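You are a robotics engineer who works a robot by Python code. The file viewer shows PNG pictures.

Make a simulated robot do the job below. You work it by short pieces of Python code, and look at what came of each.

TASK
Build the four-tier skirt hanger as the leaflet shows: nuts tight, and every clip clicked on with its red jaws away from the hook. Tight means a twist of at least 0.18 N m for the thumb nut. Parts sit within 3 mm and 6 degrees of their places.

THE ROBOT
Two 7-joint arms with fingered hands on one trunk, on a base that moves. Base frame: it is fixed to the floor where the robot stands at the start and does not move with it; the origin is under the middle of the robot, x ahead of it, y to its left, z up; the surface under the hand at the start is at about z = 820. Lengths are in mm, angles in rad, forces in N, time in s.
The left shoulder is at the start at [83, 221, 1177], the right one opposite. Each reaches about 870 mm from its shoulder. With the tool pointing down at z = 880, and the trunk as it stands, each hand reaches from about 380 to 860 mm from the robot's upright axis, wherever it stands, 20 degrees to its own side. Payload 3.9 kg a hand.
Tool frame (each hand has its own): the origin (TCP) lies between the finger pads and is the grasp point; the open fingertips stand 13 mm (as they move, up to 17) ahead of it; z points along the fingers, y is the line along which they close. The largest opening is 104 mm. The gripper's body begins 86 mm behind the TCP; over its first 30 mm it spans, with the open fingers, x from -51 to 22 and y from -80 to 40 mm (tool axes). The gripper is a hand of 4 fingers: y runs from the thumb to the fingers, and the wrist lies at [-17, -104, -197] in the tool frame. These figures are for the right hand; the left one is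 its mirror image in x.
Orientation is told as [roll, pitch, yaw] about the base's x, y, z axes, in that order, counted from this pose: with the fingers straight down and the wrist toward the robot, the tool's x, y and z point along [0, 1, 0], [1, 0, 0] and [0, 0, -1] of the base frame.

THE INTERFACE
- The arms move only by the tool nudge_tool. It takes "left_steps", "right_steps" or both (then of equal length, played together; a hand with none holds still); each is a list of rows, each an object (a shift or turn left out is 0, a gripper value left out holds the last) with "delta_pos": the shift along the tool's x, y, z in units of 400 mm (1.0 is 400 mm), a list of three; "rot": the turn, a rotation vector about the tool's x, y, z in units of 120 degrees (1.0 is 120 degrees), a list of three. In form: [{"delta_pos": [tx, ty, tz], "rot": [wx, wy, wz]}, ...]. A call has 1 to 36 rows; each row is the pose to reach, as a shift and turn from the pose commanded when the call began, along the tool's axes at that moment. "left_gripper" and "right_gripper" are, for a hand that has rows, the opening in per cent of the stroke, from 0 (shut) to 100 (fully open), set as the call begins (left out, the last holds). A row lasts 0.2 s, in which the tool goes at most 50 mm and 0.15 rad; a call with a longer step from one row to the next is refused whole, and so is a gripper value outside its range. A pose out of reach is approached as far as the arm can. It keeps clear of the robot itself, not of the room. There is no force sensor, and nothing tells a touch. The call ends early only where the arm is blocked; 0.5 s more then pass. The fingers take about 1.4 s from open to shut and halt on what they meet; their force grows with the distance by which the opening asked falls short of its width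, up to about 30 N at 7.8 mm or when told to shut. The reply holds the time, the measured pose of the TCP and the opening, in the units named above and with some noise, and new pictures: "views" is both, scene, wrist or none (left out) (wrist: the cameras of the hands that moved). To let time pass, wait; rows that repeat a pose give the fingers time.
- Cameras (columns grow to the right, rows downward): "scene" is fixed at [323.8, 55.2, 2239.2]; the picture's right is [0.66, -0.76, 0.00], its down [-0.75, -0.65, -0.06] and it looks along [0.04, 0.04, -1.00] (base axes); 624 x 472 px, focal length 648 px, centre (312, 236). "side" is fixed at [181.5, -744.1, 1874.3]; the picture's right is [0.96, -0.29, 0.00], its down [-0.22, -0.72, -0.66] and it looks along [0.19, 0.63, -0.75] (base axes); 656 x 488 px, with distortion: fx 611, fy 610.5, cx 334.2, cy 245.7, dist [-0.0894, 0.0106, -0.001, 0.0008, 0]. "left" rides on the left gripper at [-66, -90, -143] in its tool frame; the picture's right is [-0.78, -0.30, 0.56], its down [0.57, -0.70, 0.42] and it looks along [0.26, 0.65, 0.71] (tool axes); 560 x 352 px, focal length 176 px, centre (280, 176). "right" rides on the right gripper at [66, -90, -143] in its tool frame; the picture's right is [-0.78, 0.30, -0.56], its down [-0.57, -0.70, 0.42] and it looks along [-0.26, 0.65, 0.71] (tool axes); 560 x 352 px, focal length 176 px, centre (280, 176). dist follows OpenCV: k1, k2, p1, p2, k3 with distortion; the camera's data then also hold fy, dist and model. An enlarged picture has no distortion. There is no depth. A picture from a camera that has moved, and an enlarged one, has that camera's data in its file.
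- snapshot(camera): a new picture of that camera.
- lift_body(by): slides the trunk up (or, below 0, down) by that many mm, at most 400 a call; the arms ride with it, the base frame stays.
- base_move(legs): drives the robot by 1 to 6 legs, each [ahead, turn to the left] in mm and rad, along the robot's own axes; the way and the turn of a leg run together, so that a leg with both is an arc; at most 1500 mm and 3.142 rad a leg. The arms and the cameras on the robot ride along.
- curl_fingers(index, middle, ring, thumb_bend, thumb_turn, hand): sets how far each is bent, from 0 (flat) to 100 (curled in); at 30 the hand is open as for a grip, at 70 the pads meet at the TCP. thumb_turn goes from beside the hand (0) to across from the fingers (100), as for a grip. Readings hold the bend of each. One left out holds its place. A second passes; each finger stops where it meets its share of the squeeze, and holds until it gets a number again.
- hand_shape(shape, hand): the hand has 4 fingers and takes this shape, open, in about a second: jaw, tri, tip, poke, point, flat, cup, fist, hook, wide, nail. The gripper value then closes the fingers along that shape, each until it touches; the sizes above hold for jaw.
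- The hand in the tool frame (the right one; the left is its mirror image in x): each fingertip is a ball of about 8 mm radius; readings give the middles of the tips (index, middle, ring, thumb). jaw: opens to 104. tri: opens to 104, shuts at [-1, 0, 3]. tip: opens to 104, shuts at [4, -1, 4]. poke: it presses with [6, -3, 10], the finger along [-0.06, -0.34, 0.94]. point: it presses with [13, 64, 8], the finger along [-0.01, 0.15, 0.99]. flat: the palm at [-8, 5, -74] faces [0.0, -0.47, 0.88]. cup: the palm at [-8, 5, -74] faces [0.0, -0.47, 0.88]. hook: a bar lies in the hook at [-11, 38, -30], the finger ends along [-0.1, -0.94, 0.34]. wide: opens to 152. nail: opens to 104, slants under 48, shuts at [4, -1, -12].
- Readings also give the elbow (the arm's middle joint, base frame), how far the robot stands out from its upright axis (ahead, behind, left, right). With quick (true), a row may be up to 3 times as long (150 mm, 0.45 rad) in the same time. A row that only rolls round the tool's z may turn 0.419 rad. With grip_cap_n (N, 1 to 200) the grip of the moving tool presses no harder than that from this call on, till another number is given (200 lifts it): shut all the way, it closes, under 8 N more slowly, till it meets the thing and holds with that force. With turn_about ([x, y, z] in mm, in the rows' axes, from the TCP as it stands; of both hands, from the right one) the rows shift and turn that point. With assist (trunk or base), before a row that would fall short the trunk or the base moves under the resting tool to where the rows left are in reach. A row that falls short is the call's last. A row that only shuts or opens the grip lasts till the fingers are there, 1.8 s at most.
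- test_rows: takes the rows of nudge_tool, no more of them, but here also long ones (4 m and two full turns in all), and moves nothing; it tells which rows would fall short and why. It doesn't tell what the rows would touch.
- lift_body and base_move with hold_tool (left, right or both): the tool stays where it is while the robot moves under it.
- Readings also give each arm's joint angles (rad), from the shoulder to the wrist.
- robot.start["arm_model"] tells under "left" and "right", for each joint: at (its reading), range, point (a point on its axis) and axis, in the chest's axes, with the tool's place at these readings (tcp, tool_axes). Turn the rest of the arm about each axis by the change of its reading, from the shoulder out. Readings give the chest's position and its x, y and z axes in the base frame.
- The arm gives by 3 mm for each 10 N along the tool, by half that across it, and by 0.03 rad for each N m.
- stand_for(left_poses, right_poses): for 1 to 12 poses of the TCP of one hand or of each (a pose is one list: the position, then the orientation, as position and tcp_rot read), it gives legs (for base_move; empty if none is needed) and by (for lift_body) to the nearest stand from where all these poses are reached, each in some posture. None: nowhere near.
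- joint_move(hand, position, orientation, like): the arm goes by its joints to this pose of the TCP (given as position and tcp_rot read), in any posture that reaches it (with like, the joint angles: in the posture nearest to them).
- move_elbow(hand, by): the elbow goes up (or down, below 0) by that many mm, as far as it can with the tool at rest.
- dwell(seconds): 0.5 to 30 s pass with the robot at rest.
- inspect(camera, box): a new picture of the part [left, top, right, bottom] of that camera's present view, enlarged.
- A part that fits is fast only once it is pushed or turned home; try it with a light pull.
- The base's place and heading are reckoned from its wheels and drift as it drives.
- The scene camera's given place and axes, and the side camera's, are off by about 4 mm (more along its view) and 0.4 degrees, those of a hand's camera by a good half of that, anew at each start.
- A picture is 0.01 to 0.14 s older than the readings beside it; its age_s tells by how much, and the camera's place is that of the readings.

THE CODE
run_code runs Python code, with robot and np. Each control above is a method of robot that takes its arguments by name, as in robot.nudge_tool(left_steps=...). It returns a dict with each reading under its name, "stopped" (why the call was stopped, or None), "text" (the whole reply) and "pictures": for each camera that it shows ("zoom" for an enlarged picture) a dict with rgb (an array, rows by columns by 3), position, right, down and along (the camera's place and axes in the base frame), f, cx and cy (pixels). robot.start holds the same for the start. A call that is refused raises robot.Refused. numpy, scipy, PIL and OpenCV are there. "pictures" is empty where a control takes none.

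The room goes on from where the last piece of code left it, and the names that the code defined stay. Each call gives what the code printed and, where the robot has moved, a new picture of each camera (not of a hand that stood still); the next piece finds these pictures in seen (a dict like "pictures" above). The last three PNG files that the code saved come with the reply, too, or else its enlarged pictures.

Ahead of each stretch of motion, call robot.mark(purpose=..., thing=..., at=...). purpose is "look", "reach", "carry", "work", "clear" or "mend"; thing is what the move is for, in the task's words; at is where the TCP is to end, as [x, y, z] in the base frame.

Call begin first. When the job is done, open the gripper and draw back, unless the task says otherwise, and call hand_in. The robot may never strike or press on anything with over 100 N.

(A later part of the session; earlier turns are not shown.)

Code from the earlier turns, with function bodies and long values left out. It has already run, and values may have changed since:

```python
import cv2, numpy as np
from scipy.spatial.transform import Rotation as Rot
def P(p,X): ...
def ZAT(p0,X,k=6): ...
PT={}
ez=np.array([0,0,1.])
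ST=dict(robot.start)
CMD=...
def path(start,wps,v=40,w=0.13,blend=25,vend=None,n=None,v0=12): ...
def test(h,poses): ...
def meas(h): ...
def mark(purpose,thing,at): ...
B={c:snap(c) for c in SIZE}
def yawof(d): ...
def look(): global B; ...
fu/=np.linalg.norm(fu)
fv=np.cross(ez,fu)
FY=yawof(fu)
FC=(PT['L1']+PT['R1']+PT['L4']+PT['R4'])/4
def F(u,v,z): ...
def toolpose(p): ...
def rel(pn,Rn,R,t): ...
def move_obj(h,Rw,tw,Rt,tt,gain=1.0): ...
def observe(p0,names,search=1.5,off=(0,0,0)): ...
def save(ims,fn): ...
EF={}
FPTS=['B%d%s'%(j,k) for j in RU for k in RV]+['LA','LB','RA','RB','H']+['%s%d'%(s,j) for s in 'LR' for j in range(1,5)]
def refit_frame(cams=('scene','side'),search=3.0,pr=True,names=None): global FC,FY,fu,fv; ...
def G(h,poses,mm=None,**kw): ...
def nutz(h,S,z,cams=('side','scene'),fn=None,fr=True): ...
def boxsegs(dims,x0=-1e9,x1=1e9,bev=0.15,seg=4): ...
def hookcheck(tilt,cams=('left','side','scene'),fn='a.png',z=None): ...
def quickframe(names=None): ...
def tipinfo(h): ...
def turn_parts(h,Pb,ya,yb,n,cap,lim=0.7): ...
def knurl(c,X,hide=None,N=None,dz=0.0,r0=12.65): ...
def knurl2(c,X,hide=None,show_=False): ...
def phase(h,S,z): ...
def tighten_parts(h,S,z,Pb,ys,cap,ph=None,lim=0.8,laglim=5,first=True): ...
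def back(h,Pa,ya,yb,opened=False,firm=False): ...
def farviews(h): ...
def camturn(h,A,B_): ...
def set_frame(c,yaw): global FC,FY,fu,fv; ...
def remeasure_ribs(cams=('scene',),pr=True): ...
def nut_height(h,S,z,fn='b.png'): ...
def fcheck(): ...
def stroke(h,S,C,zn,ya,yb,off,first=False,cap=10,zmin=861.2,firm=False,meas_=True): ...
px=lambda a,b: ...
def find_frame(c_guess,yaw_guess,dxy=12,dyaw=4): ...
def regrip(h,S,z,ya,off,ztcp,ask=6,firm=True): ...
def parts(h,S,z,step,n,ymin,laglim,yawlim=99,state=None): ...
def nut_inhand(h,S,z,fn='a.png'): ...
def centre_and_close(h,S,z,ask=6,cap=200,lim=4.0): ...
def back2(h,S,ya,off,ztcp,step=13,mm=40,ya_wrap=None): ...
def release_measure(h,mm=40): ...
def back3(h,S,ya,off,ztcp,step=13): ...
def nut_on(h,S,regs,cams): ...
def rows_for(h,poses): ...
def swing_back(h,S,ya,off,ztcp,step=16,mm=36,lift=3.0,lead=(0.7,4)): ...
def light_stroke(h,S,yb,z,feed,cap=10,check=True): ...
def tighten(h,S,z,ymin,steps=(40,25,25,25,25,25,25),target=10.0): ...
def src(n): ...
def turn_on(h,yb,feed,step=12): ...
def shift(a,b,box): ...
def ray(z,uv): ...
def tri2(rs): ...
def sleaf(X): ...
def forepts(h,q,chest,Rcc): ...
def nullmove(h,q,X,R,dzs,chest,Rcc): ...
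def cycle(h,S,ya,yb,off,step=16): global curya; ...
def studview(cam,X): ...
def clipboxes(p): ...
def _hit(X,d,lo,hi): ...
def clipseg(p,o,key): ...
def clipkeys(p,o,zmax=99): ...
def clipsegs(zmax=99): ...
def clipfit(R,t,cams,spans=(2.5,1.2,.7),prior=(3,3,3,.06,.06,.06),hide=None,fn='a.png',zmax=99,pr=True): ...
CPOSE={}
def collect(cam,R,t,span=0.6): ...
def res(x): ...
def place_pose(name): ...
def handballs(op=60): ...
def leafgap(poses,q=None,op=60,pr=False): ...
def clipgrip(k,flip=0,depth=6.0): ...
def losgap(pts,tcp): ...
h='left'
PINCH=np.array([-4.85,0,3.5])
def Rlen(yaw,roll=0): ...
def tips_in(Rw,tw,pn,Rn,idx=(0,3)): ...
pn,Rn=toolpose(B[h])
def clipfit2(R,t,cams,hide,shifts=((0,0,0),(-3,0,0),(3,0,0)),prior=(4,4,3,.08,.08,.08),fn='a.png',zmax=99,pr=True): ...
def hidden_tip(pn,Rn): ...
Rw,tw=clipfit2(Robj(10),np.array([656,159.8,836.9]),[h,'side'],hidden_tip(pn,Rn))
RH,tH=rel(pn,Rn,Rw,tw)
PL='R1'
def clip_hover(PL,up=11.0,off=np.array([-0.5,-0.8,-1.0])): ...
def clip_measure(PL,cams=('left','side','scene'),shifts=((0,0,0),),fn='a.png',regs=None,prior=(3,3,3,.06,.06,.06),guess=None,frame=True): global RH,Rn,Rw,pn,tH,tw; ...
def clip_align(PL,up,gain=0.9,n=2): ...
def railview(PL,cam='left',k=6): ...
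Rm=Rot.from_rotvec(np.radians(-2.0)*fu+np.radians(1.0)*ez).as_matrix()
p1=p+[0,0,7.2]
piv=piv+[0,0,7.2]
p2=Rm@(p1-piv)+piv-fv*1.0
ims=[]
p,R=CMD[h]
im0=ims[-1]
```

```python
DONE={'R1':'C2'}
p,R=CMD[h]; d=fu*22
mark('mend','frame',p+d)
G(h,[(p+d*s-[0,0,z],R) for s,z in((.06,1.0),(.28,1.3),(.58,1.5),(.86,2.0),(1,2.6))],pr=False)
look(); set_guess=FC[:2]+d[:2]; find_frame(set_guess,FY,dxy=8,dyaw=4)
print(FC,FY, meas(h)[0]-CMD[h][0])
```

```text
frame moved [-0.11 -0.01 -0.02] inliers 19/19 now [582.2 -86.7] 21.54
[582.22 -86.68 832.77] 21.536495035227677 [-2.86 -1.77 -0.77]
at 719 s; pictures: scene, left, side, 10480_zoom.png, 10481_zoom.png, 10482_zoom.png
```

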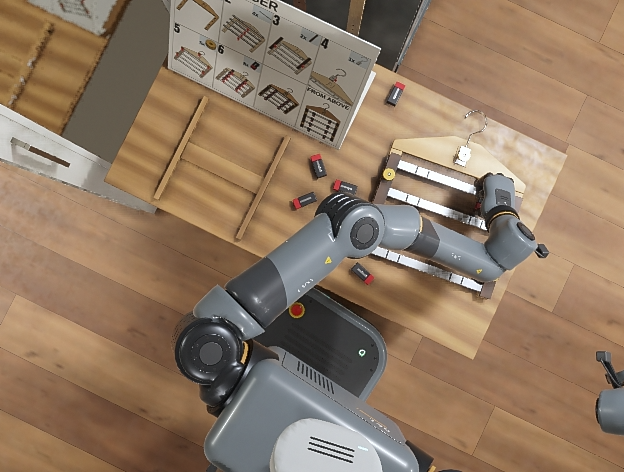

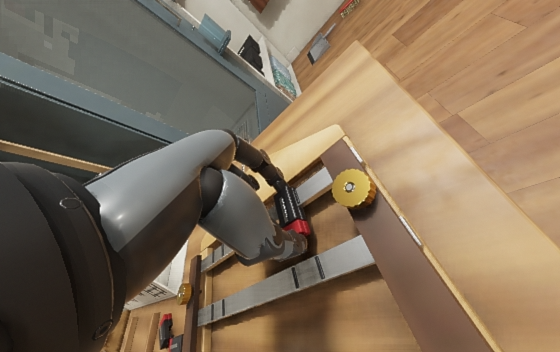

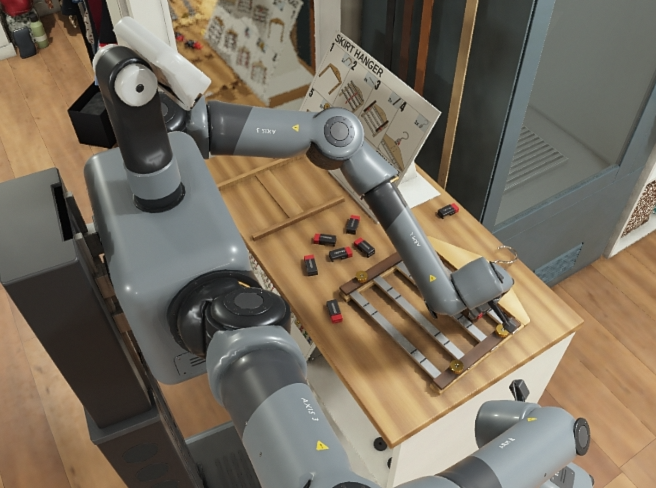

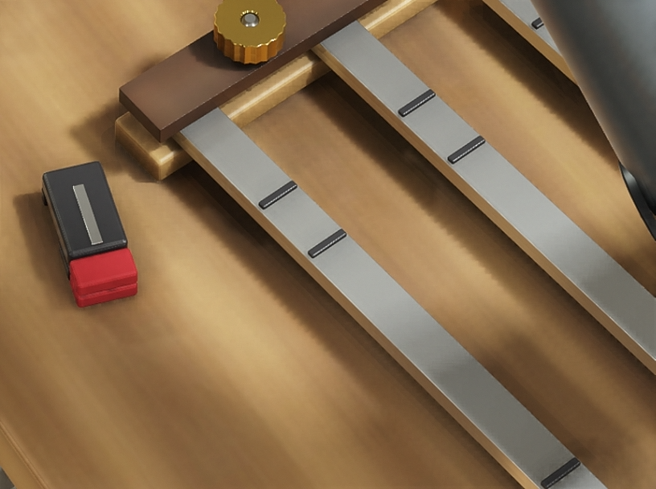

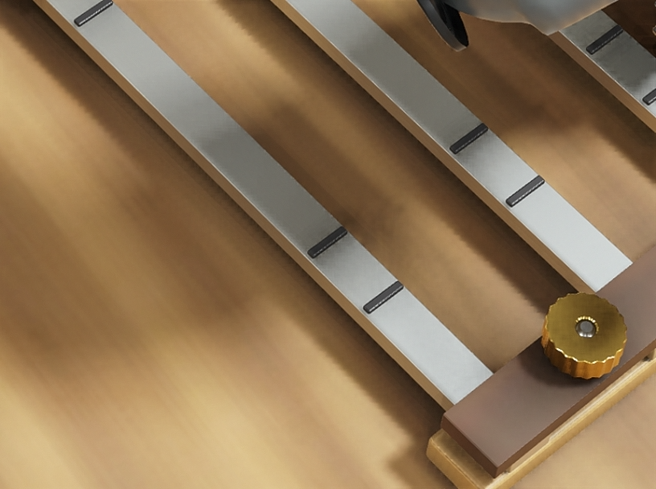

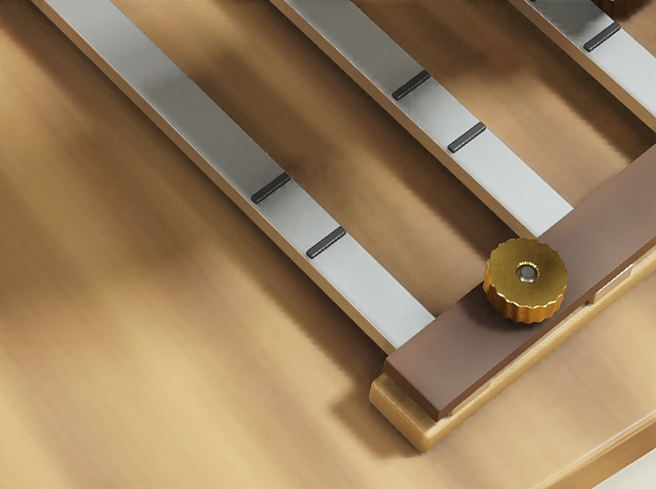

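```python
def clip_approach(k,flip,roll,up=22,depth=5.5,off=np.array([0.0,-1.3,-1.2])):
    R,t=CPOSE[k]; Rg=Rlen(yawof(R[:,0])+flip,roll); gw=t+R@np.array([-11.05,0,depth]); return gw-Rg@(PINCH+[0,-2,0])-off+[0,0,up],Rg
p,R=CMD[h]; ta=clip_approach('C1',180,15)
rel_=[(p+[0,0,0.5],R),(p+[0,0,1.5],R)]
ps=rel_+path(rel_[-1],[(p+[0,0,50],R),(ta[0]+[0,-45,50],ta[1]),(ta[0]+[0,0,14],ta[1]),ta],v=42,blend=20,vend=6,v0=7)
o,q_=leafgap(ps+[(ta[0]-[0,0,22],ta[1])],op=64); print(len(ps),o[:,0].min().round(),o[:,2].min().round(),o[:,3].min().round(2),q_.round(2)); print(test(h,ps)['text'][:100])
mark('clear','clip',p+[0,0,50]); G(h,ps[:5],63,pr=False)
mark('reach','clip',ta[0]-[0,0,22]); G(h,ps[5:])
look(); refit_frame(); remeasure_ribs(cams=('scene','side'))
ims=[]
Rt,tt=place_pose('R1')
for cams in(['scene'],['side'],['scene','side']):
    R_,t_=clipfit(Rt,tt,cams,fn=None,prior=(2,2,.3 if len(cams)==1 else 2,.05,.05,.05),pr=False); print(cams,((t_-tt)@np.c_[fu,fv,ez]).round(2),np.degrees(Rot.from_matrix(R_@Rt.T).as_rotvec()@np.c_[fu,fv,ez]).round(1),EF['n'])
ims+=EF['ims']
pn,Rn=toolpose(B[h]); Rw,tw=clipfit(*CPOSE['C1'],[h],prior=(3,3,.3,.003,.003,.06),hide=hidden_tip(pn,Rn),fn=None); print(tw-CPOSE['C1'][1],yawof(Rw[:,0]),tips_in(Rw,tw,pn,Rn).round(1))
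save(ims+EF['ims'],'a.png')
```

```text
14 37.0 70.0 0.47 [ 1.44  0.67 -2.07  1.33  0.83 -0.9   1.68]
every row is in reach
left fingertips at the last pose, as now bent (base frame): [[767.0, 179.0, 85
t=724.6 left [742.2 177.  856.9] rpy [14.95 -2.01 21.49] | meas-cmd [-1.01 -1.31 -2.3 ] mrad [ 1.25  1.12 -3.01] | open 63.3
 frame moved [ 0.15 -0.01  0.03] inliers 29/29 now [582.4 -86.7] 21.56
B1a [-0.03 -0.05] [97.14 85.37]; B1b [-0.06 -0.11] [97.17 58.88]; B2a [-0.15 -0.07] [32.25 85.33]; B2b [ 0.06 -0.01] [32.46 58.95]; B2c [0.   0.01] [ 32.64 -58.92]; B2d [0.21 0.08] [ 32.67 -85.37]; B3a [-0.06 -0.04] [-32.4   85.59]; B3b [-0.    0.04] [-32.4   59.24]; B3c [-0.03 -0.01] [-32.48 -58.62]; B3d [-0.15 -0.07] [-32.6  -85.12]; B4a [-0.    0.05] [-97.58  85.78]; B4b [0.03 0.02] [-97.61  59.3 ]; B4c [0.03 0.02] [-97.65 -58.5 ]; B4d [ 0.06 -0.  ] [-97.62 -84.96]; B1c [-0.06  0.09] [ 97.42 -58.63]; B1d [0.9  0.03] [ 97.84 -85.15]; 
['scene'] [-0.07 -0.31  0.03] [ 0.4 -0.2  0. ] [49]
['side'] [ 0.3  -0.16  0.03] [ 0.2 -1.3 -0.5] [52]
['scene', 'side'] [-0.12 -0.29  0.45] [ 0.2 -0.7 -0.1] [48, 52]
 edgefit: 52 edges, inliers [52], rms 0.14
[ 0.85 -0.1   0.19] -165.8014040997067 [[-50.8   0.6 -16.7]
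 [ 28.9   0.  -16.9]]
at 725 s; pictures: scene, left, side, a.png
```

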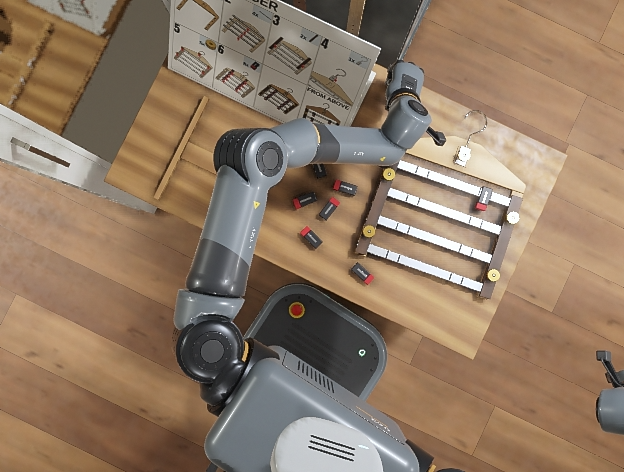

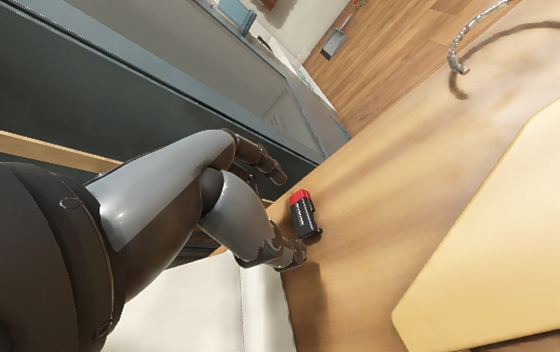

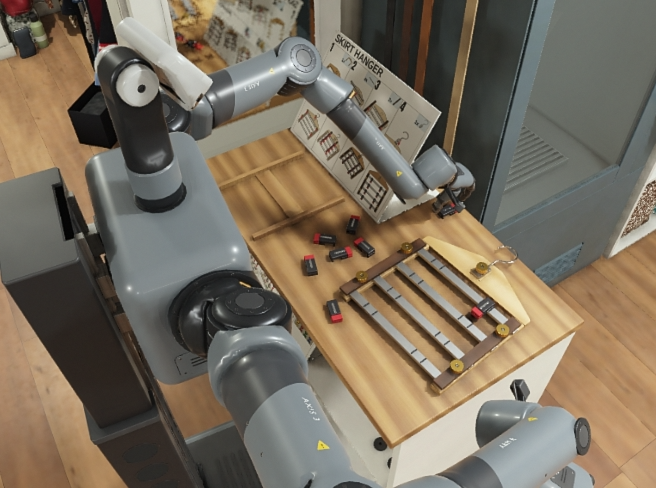

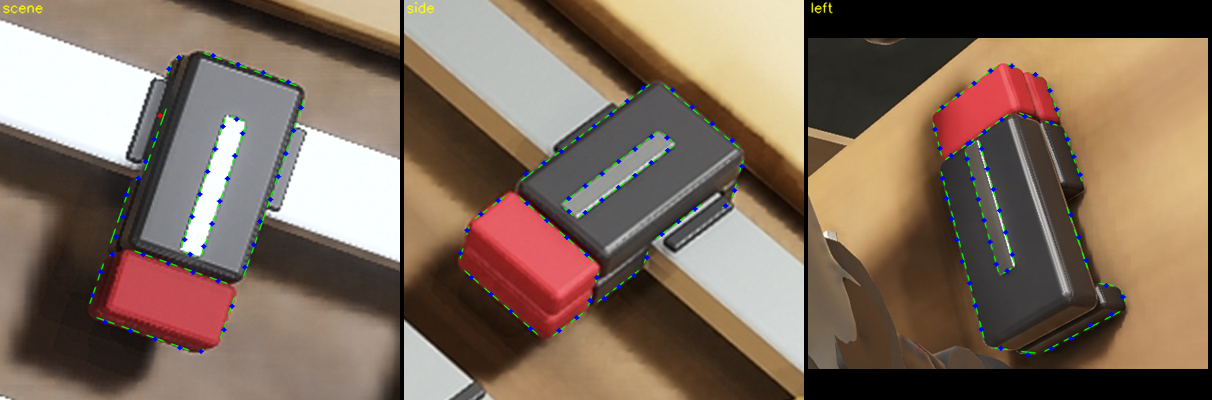

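```python
PT['B1d']=F(97.45,-85.15,PT['B1d'][2])
def freeribs(): return [n for n in FPTS if n[0]=='B' and (('L' if n[2] in 'ab' else 'R')+n[1]) not in DONE]
RIBS=freeribs()
def clip_grip(bias=2.0,depth=5.6,cams=('left',)):
    global Rw,tw,RH,tH,pn,Rn
    tp=tips_in(Rw,tw,pn,Rn); sgn=np.sign(tp[0,0]-tp[1,0]); d=Rw@(np.array([-11.05+sgn*bias,0,depth])-tp.mean(0)); p,R=CMD[h]
    G(h,[(p+d*[s1,s1,s2],R) for s1,s2 in((.7,.25),(1,.6),(1,.88),(1,1))],pr=False)
    look(); pn,Rn=toolpose(B[h]); Rw,tw=clipfit(Rw,tw,[h],prior=(2,2,.3,.003,.003,.04),hide=hidden_tip(pn,Rn),fn=None,pr=False); tp=tips_in(Rw,tw,pn,Rn); print(' open tips',tp.round(1).tolist(),EF['n']); ims=list(EF['ims'])
    if np.abs(tp[:,1]).max()>3 or np.abs(tp[:,2]-depth).max()>2: save(ims,'a.png'); raise RuntimeError('tips off')
    G(h,[CMD[h]]*5,0,grip_cap_n=200,pr=False)
    look(); pn,Rn=toolpose(B[h]); tp=tips_in(Rw,tw,pn,Rn); t0=tw+Rw[:,0]*(tp[:,0].mean()+11.05-sgn*1.0)+[0,0,1]
    Rw,tw=clipfit2(Rw,t0,list(cams),hidden_tip(pn,Rn),shifts=((0,0,0),(-2,0,0),(2,0,0)),fn=None); RH,tH=rel(pn,Rn,Rw,tw); save(ims+EF['ims'],'a.png')
    print(' held',tw.round(1),'yaw %.1f'%yawof(Rw[:,0]),'tilt',np.degrees(Rw[:2,2]).round(1),tips_in(Rw,tw,pn,Rn).round(1).tolist(),ST['left_opening'],tH.round(1))
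clip_grip(cams=('left','side'))
```

```text
open tips [[-54.3, 2.8, 5.2], [25.3, 2.4, 5.0]] [47]
 edgefit: 79 edges, inliers [47, 32], rms 0.16
 held [731.6 170.9 838. ] yaw -169.7 tilt [-1.6  0.8] [[-42.5, 3.5, 6.2], [17.1, 3.0, 5.0]] 38.0 [ -2.1 -14.3  -2.7]
at 728 s; pictures: scene, left, side, a.png
```

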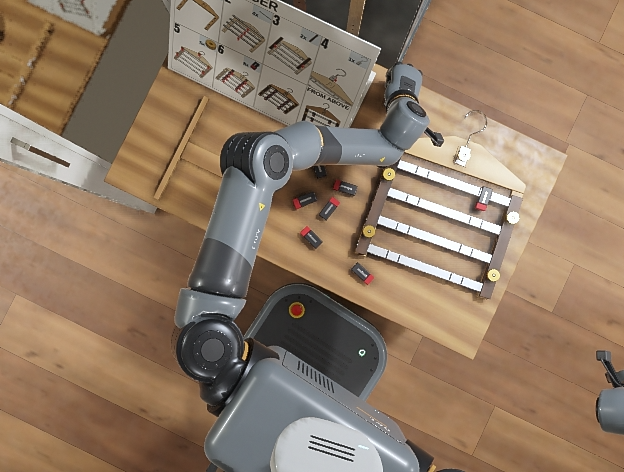

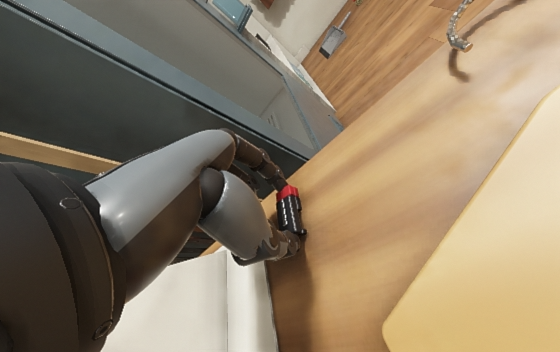

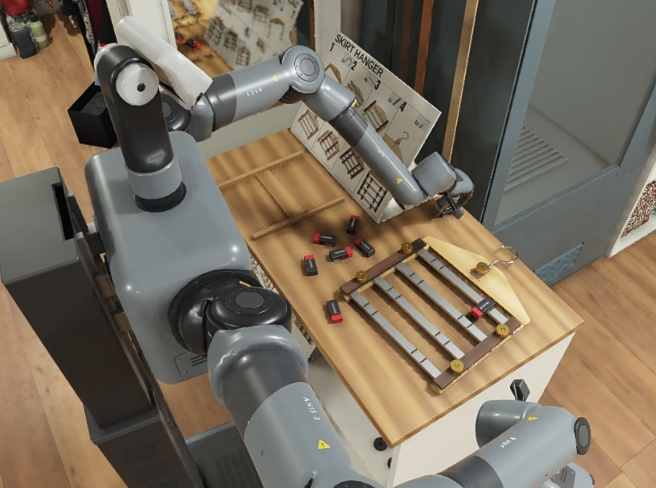

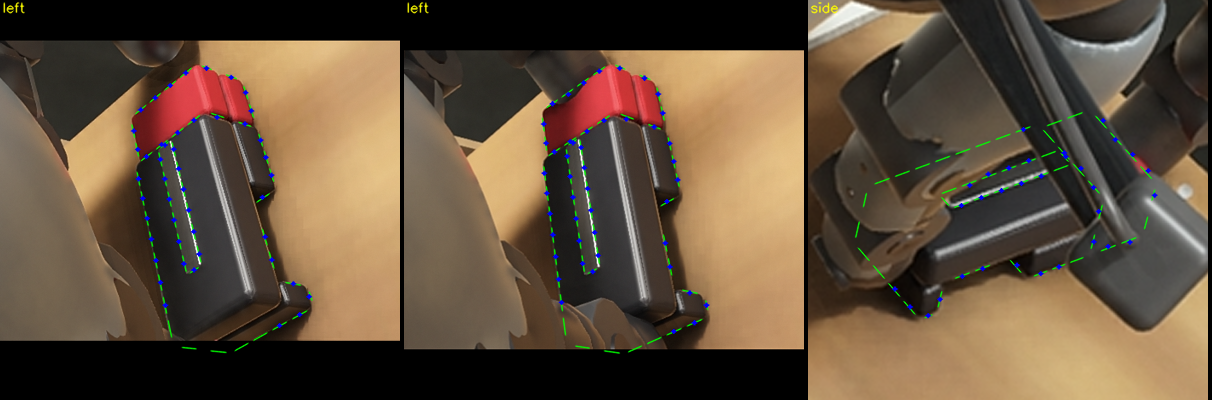

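```python
PL='L4'; th=clip_hover(PL,12,off=np.array([-1.2,-0.8,-0.8])); p0,R0_=CMD[h]
ps=path(CMD[h],[(p0+[0,-6,55],R0_),(np.array([660,50,905.]),Rlen(-30,15)),(np.array([560,-20,905.]),Rlen(-95,15)),(th[0]+[10,3,35],Rlen(-150,15)),(th[0]+[0,0,10],th[1]),th],v=42,w=0.14,blend=20,vend=5,v0=7)
o,q_=leafgap(ps,op=50); print(len(ps),o[:,0].min().round(),o[:,2].min().round(),o[:,3].min().round(2),q_.round(2)); t_=test(h,ps)['text']; print(t_[:100])
assert 'every row' in t_ and o[:,0].min()>15 and o[:,2].min()>25
mark('carry','clip',th[0]-[0,0,12])
G(h,ps+[ps[-1]])
e,a=clip_measure(PL,shifts=((0,0,0),(-2,0,0),(2,0,0)),fn=None); save(EF['ims']+[railview(PL)[:,100:800]],'a.png'); print([o['name'] for o in observe(B[h],RIBS,3.0)])
```

```text
26 40.0 74.0 0.32 [ 1.57  0.75 -2.16  1.67 -0.4   0.81  0.66]
every row is in reach
left fingertips at the last pose, as now bent (base frame): [[427.0, -73.0, 85
t=733.9 left [452.8 -66.1 859.4] rpy [  13.52   -3.38 -147.14] | meas-cmd [-2.66 -1.76 -0.55] mrad [-0.99  2.16  2.7 ] | open 35.3
 reg [-1.3  -2.49  1.08] [0.33 0.   0.56] res [0.08 0.04 0.04 0.11 0.07 0.08]
 edgefit: 63 edges, inliers [46, 17, 0], rms 0.11
 clip-place (u,v,z) [-2.84 -1.12  9.95] rot [-0.2  1.3  1.6] | in hand [ -2.8 -13.3  -0.5] | tcp-cmd [-2.4 -2.4 -0.5] op 35.3 | frame [582.3 -86.7] 21.56
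['B3c', 'B3d', 'B4c', 'B4d']
at 734 s; pictures: scene, left, side, a.png
```

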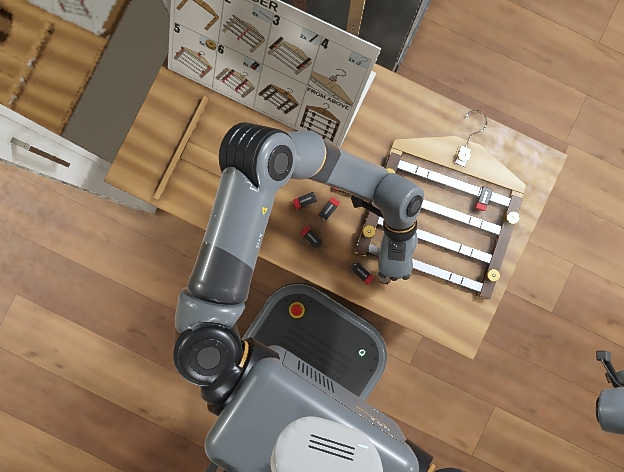

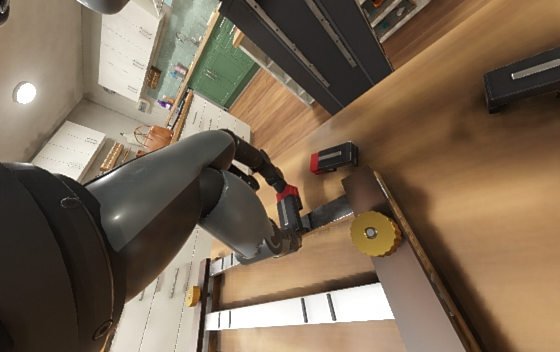

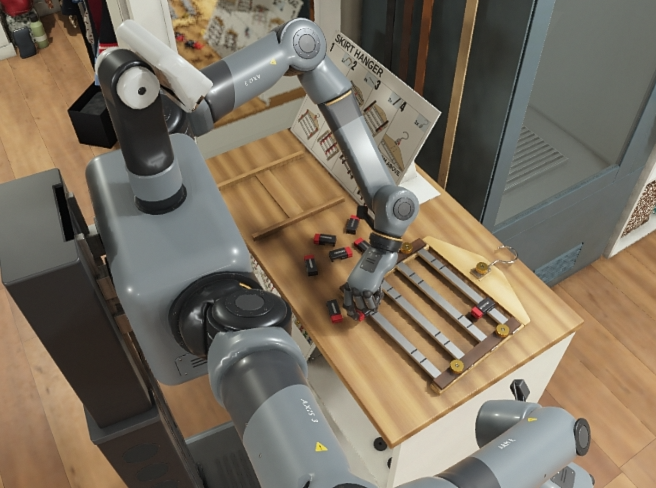

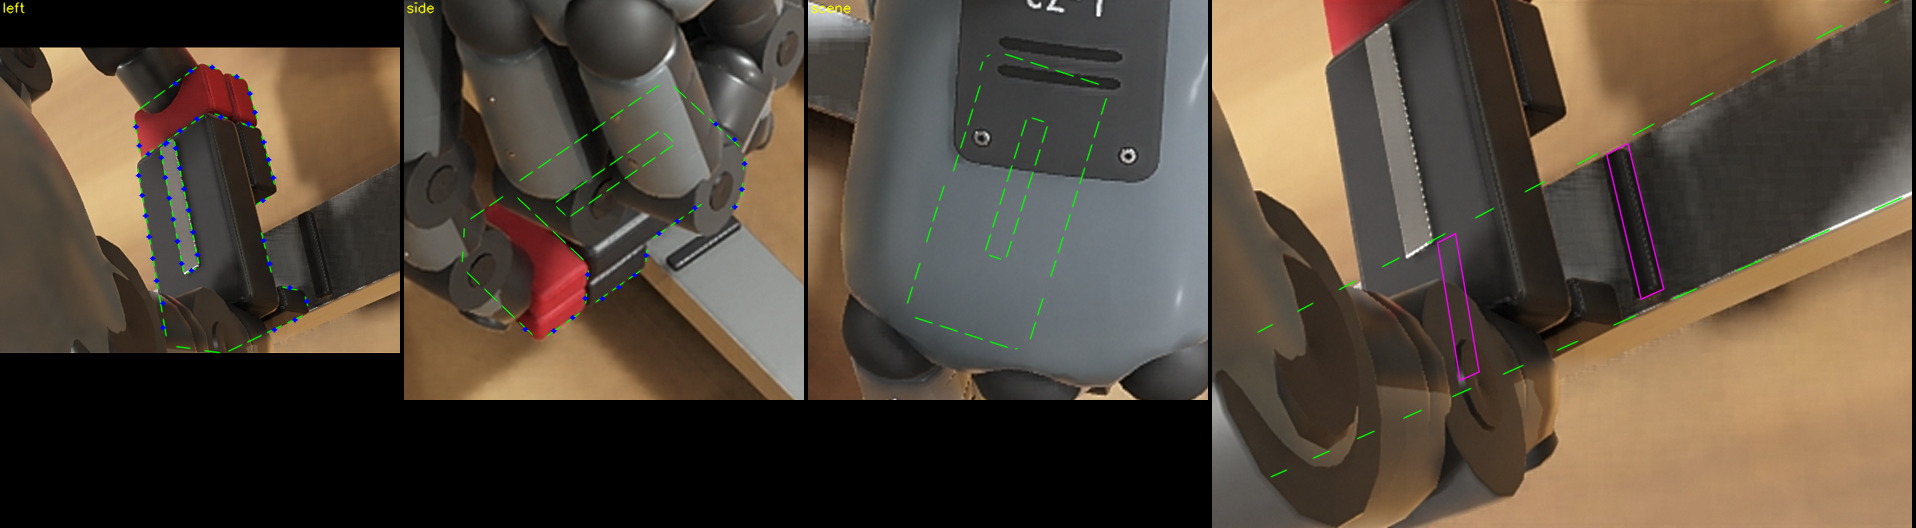

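```python
clip_align(PL,9.0,gain=0.95)
def railview(PL,cam='left',k=6,sc=1.5,gam=1.0):
    Rt,tt=place_pose(PL); z=ZAT(B[cam],tt-[0,0,5],k=k); im=cv2.resize(z['rgb'],None,fx=sc,fy=sc,interpolation=cv2.INTER_CUBIC); im=(255*(im/255.)**gam).astype(np.uint8); c=np.r_[tt[:2],840.8]
    def pl(W,col): cv2.polylines(im,[np.round((P(z,W)*sc-.5)*8).astype(np.int32)],False,col,1,cv2.LINE_AA,3)
    ex,ey=Rt[:,0],Rt[:,1]
    for s in(-9,9):
        for a in np.arange(-50,50,8): pl(np.array([c+ex*s+ey*a,c+ex*s+ey*(a+3)]),(0,255,0))
    for s in(-1,1):
        for b,zz in((11.7,1.0),(14.7,0.0)):
            for a in(-8,-1,6): pl(np.array([c+ex*a+ey*s*b+[0,0,zz],c+ex*(a+2)+ey*s*b+[0,0,zz]]),(255,0,255))
    u,v=P(z,c)*sc; H,W=im.shape[:2]; x0=int(np.clip(u-270,0,max(0,W-540))); y0=int(np.clip(v-260,0,max(0,H-520))); return im[y0:y0+520,x0:x0+540]
e,a=clip_measure(PL,cams=('left','side'),fn=None); save(EF['ims']+[railview(PL,gam=.6),railview(PL,'side',sc=2.5)],'a.png'); print([o['name'] for o in observe(B[h],RIBS,3.0)])
```

```text
reg [-1.45 -3.5   0.37] [-0.84 -0.99  1.07] res [0.06 0.07 0.02 0.12 0.06 0.09]
 edgefit: 61 edges, inliers [45, 16], rms 0.11
 clip-place (u,v,z) [-0.46  0.15  9.96] rot [-0.1 -0.5 -0.5] | in hand [ -2.2 -13.   -0.2] | tcp-cmd [-3.  -1.5  0.4] op 34.5 | frame [582.3 -86.7] 21.57
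['B3c', 'B3d', 'B4c', 'B4d']
at 735 s; pictures: scene, left, side, a.png
```

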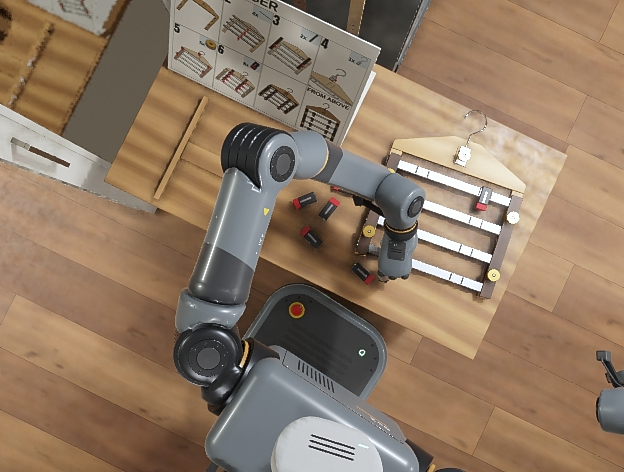

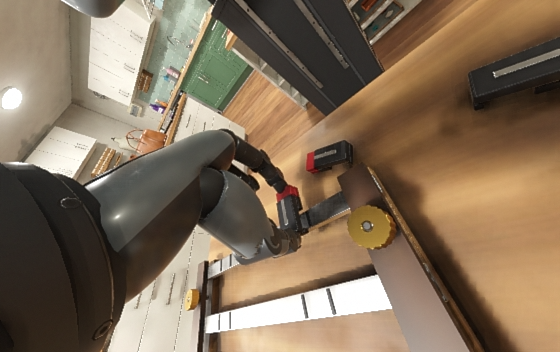

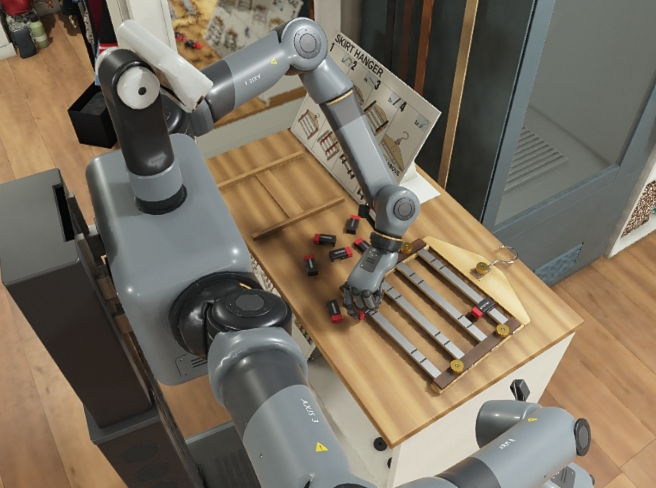

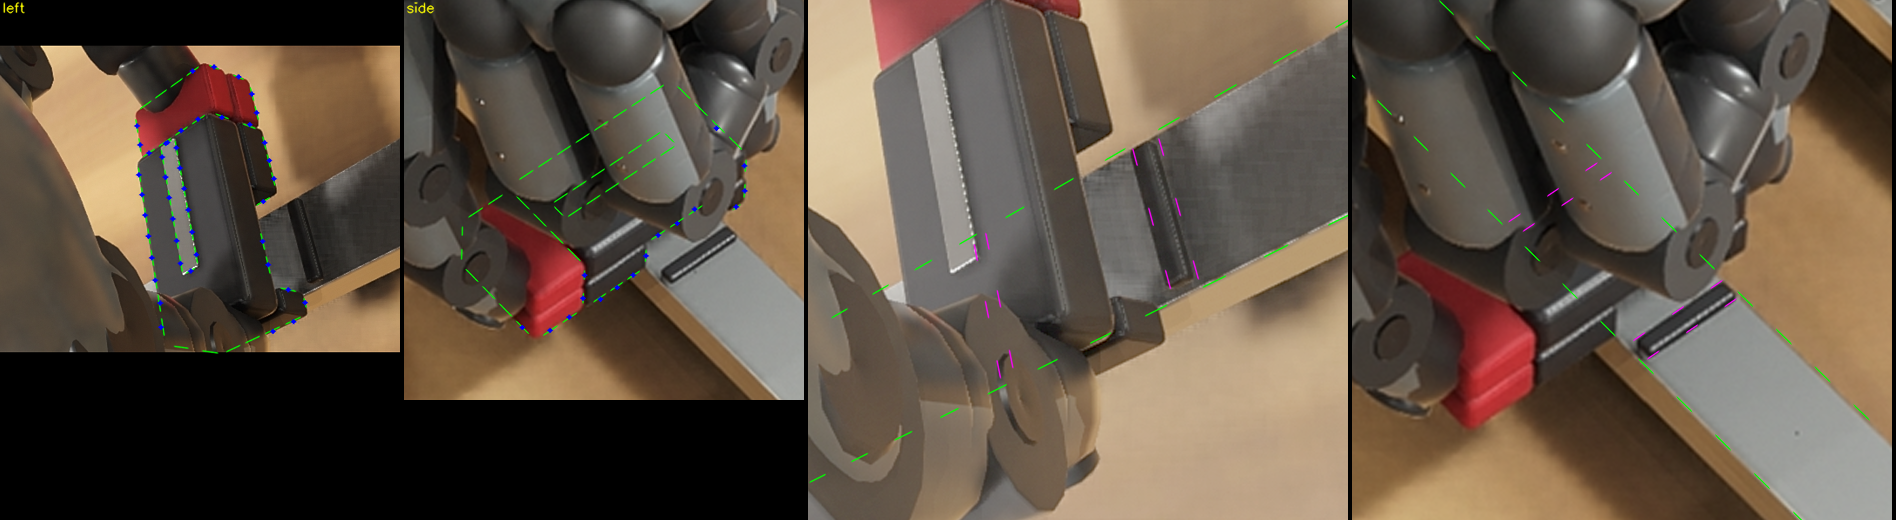

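```python
def clip_lower(PL,z,bias=(0,0),gain=0.9,n=3):
    Rt,tt=place_pose(PL); t1=move_obj(h,Rw,tw,Rt,np.r_[(tt+fu*bias[0]+fv*bias[1])[:2],tw[2]],gain=gain); dz=tw[2]-tt[2]-z
    G(h,[(t1[0]-[0,0,dz*s],t1[1]) for s in((.15,.6,1) if n==3 else (.55,1))],pr=False)
mark('work','clip',CMD[h][0]-[0,0,10])
clip_lower(PL,3.2,bias=(0,-0.25))
e,a=clip_measure(PL,cams=('left','side'),fn=None); print(tips_in(Rw,tw,pn,Rn).round(1)); save(EF['ims']+[railview(PL,gam=.6),railview(PL,'side',sc=2.5)],'a.png')
```

```text
reg [-2.01 -2.48  0.7 ] [0.83 0.61 0.13] res [0.07 0.07 0.02 0.05]
 edgefit: 60 edges, inliers [45, 15], rms 0.14
 clip-place (u,v,z) [ 0.53 -3.19  7.52] rot [-0.2 -1.2 -6.5] | in hand [  1.7 -12.4  -0.9] | tcp-cmd [-2.7 -0.9  3.1] op 32.6 | frame [582.4 -86.8] 21.59
[[-37.5   1.2   4.7]
 [ 16.    0.8   3. ]]
at 736 s; pictures: scene, left, side, a.png
```

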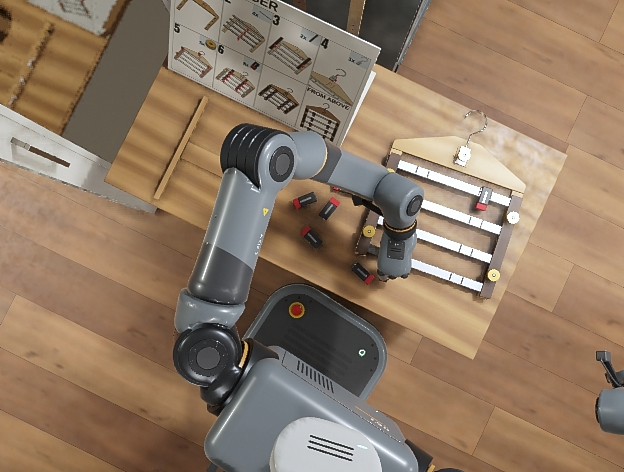

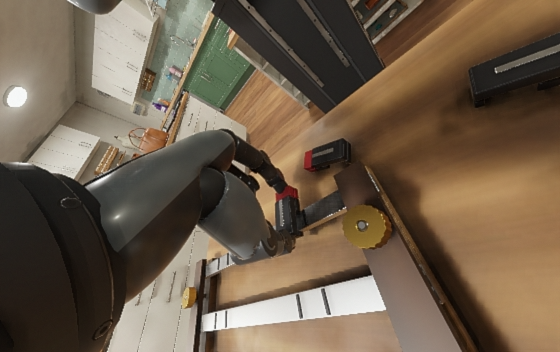

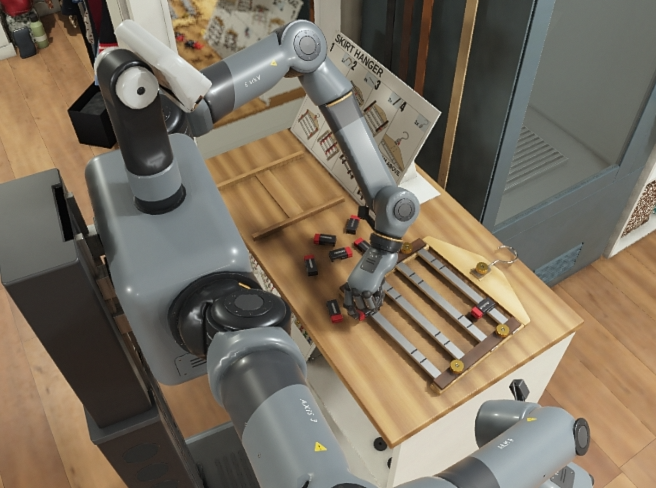

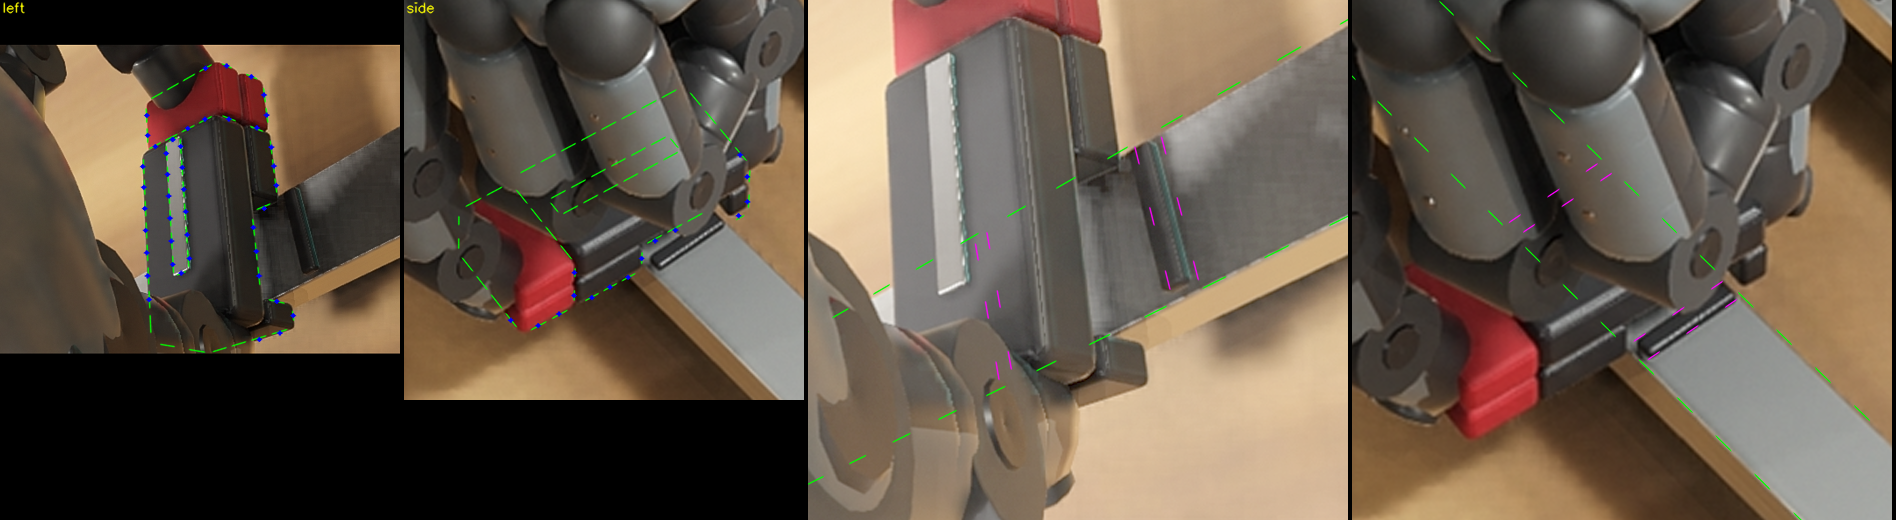

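```python
print(ST['left_fingertips'])
mark('mend','clip',CMD[h][0]+[0,0,5])
p,R=CMD[h]; G(h,[(p+[0,0,3.5],R),(p+[0,0,5.5],R),(p+[0,0,5.5],R),(p+[0,0,5.5],R)],0,grip_cap_n=16,pr=False)
e,a=clip_measure(PL,cams=('left','side'),fn=None,shifts=((0,0,0),(-2,0,0),(2,0,0),(0,2,0),(0,-2,0))); print(tips_in(Rw,tw,pn,Rn).round(1),ST['left_fingertips']); save(EF['ims']+[railview(PL,gam=.6),railview(PL,'side',sc=2.5)],'a.png')
```

```text
[[-9.2, 23.5, 3.9], [10.9, -1.2, -56.5], [30.1, -5.2, -64.7], [6.5, -27.6, 2.2]]
 reg [-1.14 -1.51  0.55] [ 2.    0.03 -0.66] res [0.11 0.09 0.05 0.11]
 edgefit: 62 edges, inliers [45, 17], rms 0.11
 clip-place (u,v,z) [1.75 0.24 8.25] rot [-0.1 -0.2  0.5] | in hand [ -2.5 -13.3   0.3] | tcp-cmd [-1.5 -0.9  0.6] op 33.5 | frame [582.3 -86.7] 21.58
[[-37.4   0.5   3.2]
 [ 15.2   1.    2.6]] [[-9.2, 23.5, 3.9], [10.9, -1.2, -56.5], [30.1, -5.2, -64.7], [0.4, -28.2, 3.0]]
at 737 s; pictures: scene, left, side, a.png
```

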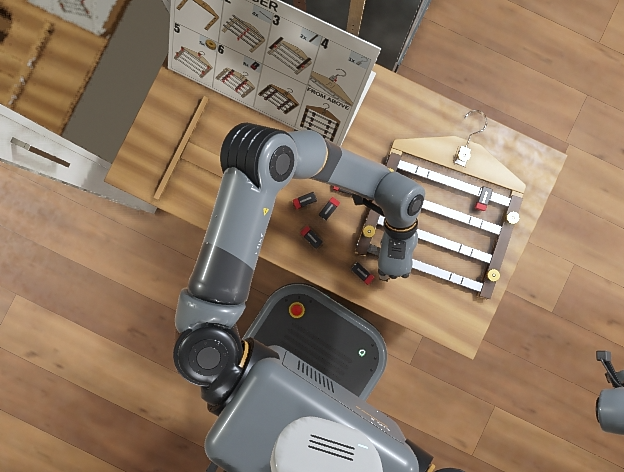

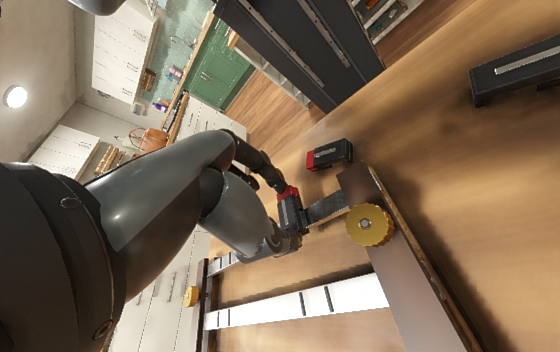

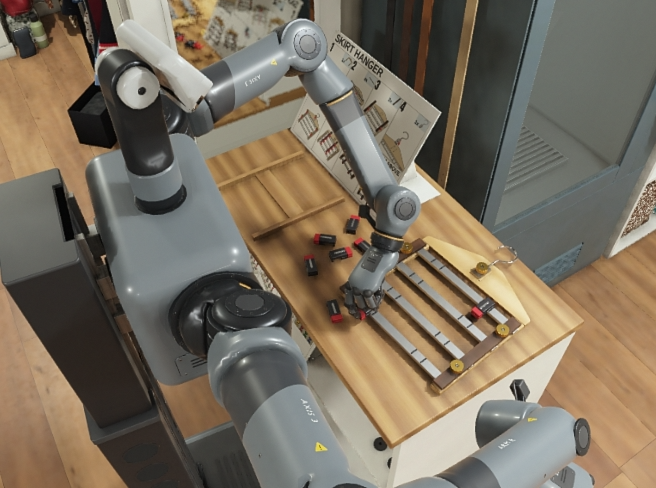

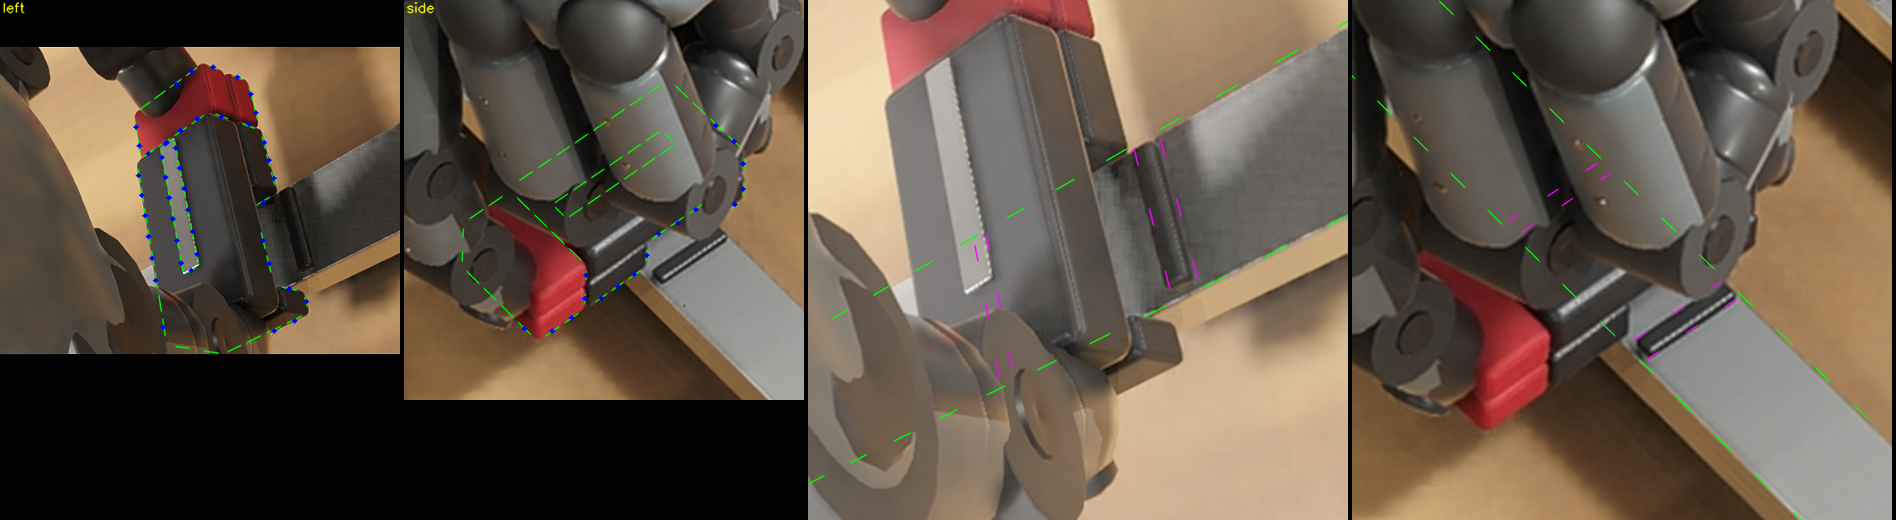

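```python
mark('work','clip',CMD[h][0]-[0,0,9])
Rt,tt=place_pose(PL); t1=move_obj(h,Rw,tw,Rt,tt+[0,0,8.4]-fv*0.2,gain=0.9); G(h,[t1,t1],pr=False)
e,a=clip_measure(PL,cams=('left','side'),fn=None); print(tips_in(Rw,tw,pn,Rn).round(1),ST['left_fingertips']); save(EF['ims']+[railview(PL,gam=.6),railview(PL,'side',sc=2.5)],'a.png')
```

```text
reg [-2.43 -2.57  0.99] [ 0.57  0.   -1.3 ] res [0.03 0.08 0.04 0.02]
 edgefit: 62 edges, inliers [45, 17], rms 0.13
 clip-place (u,v,z) [-0.28  0.35  8.23] rot [ 0.4 -0.1  0.2] | in hand [ -2.8 -13.6  -0. ] | tcp-cmd [-2.2 -1.   0.2] op 33.5 | frame [582.3 -86.7] 21.57
[[-37.6   0.9   3.5]
 [ 14.9   1.4   2.9]] [[-9.2, 23.5, 3.9], [10.9, -1.2, -56.5], [30.1, -5.2, -64.7], [0.4, -28.2, 3.0]]
at 737 s; pictures: scene, side, a.png
```

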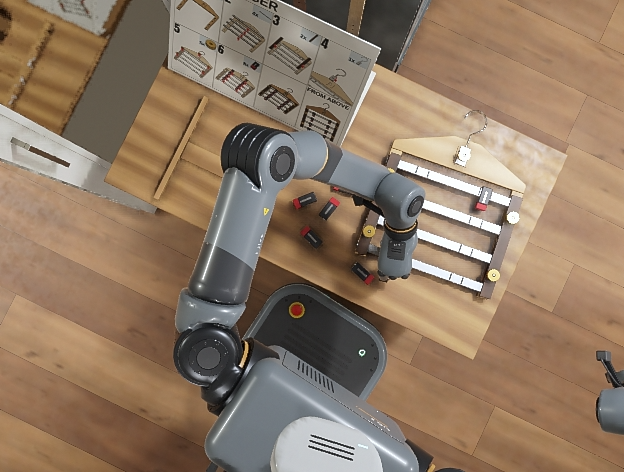

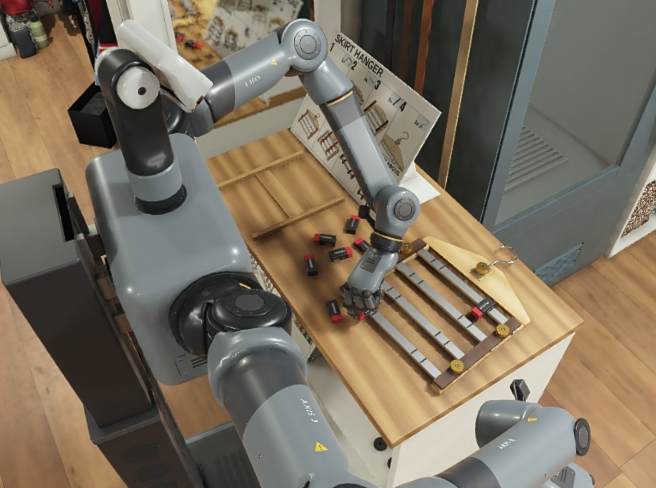

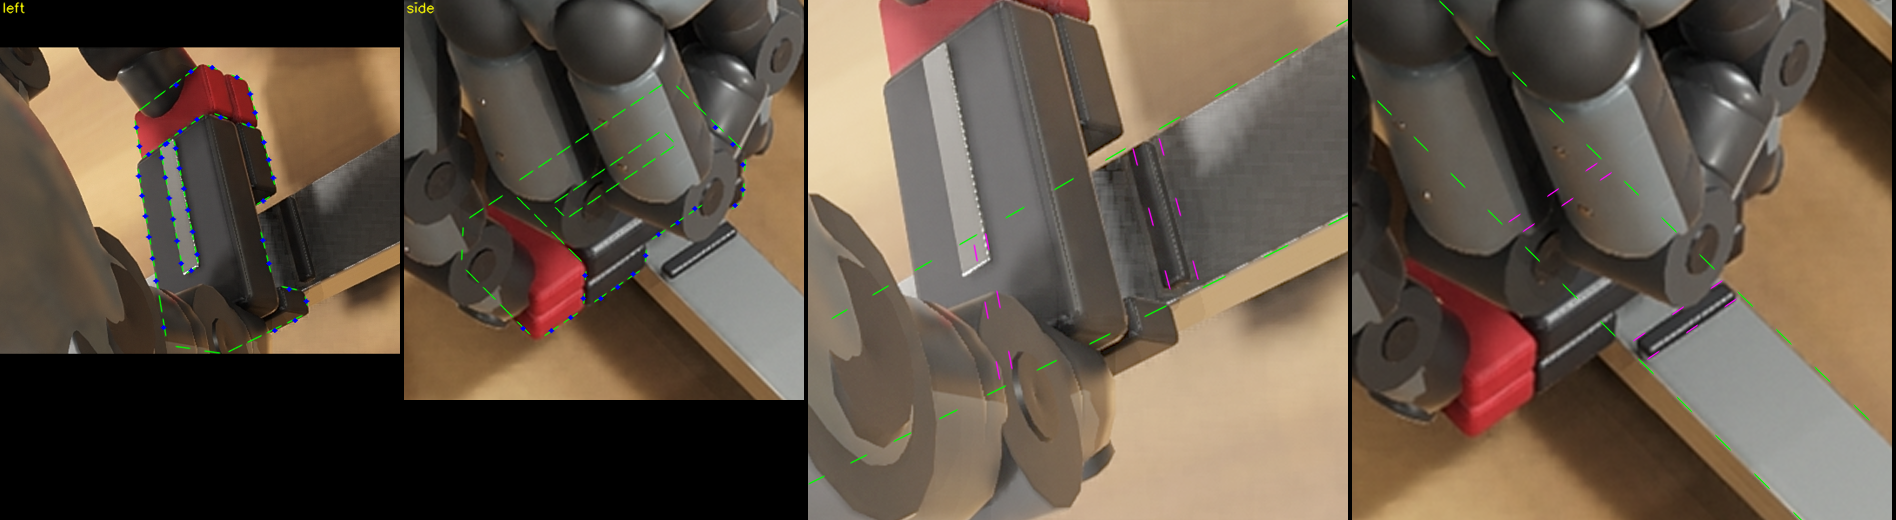

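```python
p,R=CMD[h]; G(h,[(p-fv*0.5-[0,0,dz],R) for dz in(1.0,2.4)],pr=False)
e,a=clip_measure(PL,cams=('left','side'),fn=None); print(ST['left_fingertips'][3]); ims=[railview(PL,gam=.6)]
if e[2]<6.8 and abs(a[2])<2.5:
    clip_lower(PL,2.8,bias=(e[0]*0.7,-0.25),n=2)
    e,a=clip_measure(PL,cams=('left','side'),fn=None); print(ST['left_fingertips'][3]); ims+=[railview(PL,gam=.6)]
save(ims+[railview(PL,'side',sc=2.5)],'a.png')
```

```text
reg [-1.16 -1.27  0.32] [ 1.36 -0.45  0.12] res [0.05 0.05 0.06 0.04]
 edgefit: 61 edges, inliers [45, 16], rms 0.13
 clip-place (u,v,z) [-0.13 -1.18  6.65] rot [-0.2 -0.6 -0.1] | in hand [ -2.6 -13.6  -0.3] | tcp-cmd [-1.8 -1.7  0.7] op 33.7 | frame [582.3 -86.7] 21.56
[0.3, -29.1, 2.6]
 reg [ 0.27 -0.92  0.04] [ 0.47 -0.03 -0.35] res [0.06 0.09 0.04 0.06]
 edgefit: 62 edges, inliers [45, 17], rms 0.13
 clip-place (u,v,z) [-0.18 -0.42  1.99] rot [ 0.3  0.3 -0.3] | in hand [ -2.3 -13.5   0.2] | tcp-cmd [-1.9 -1.5  0.3] op 33.8 | frame [582.4 -86.7] 21.56
[0.3, -29.1, 2.6]
at 739 s; pictures: scene, left, side, a.png
```

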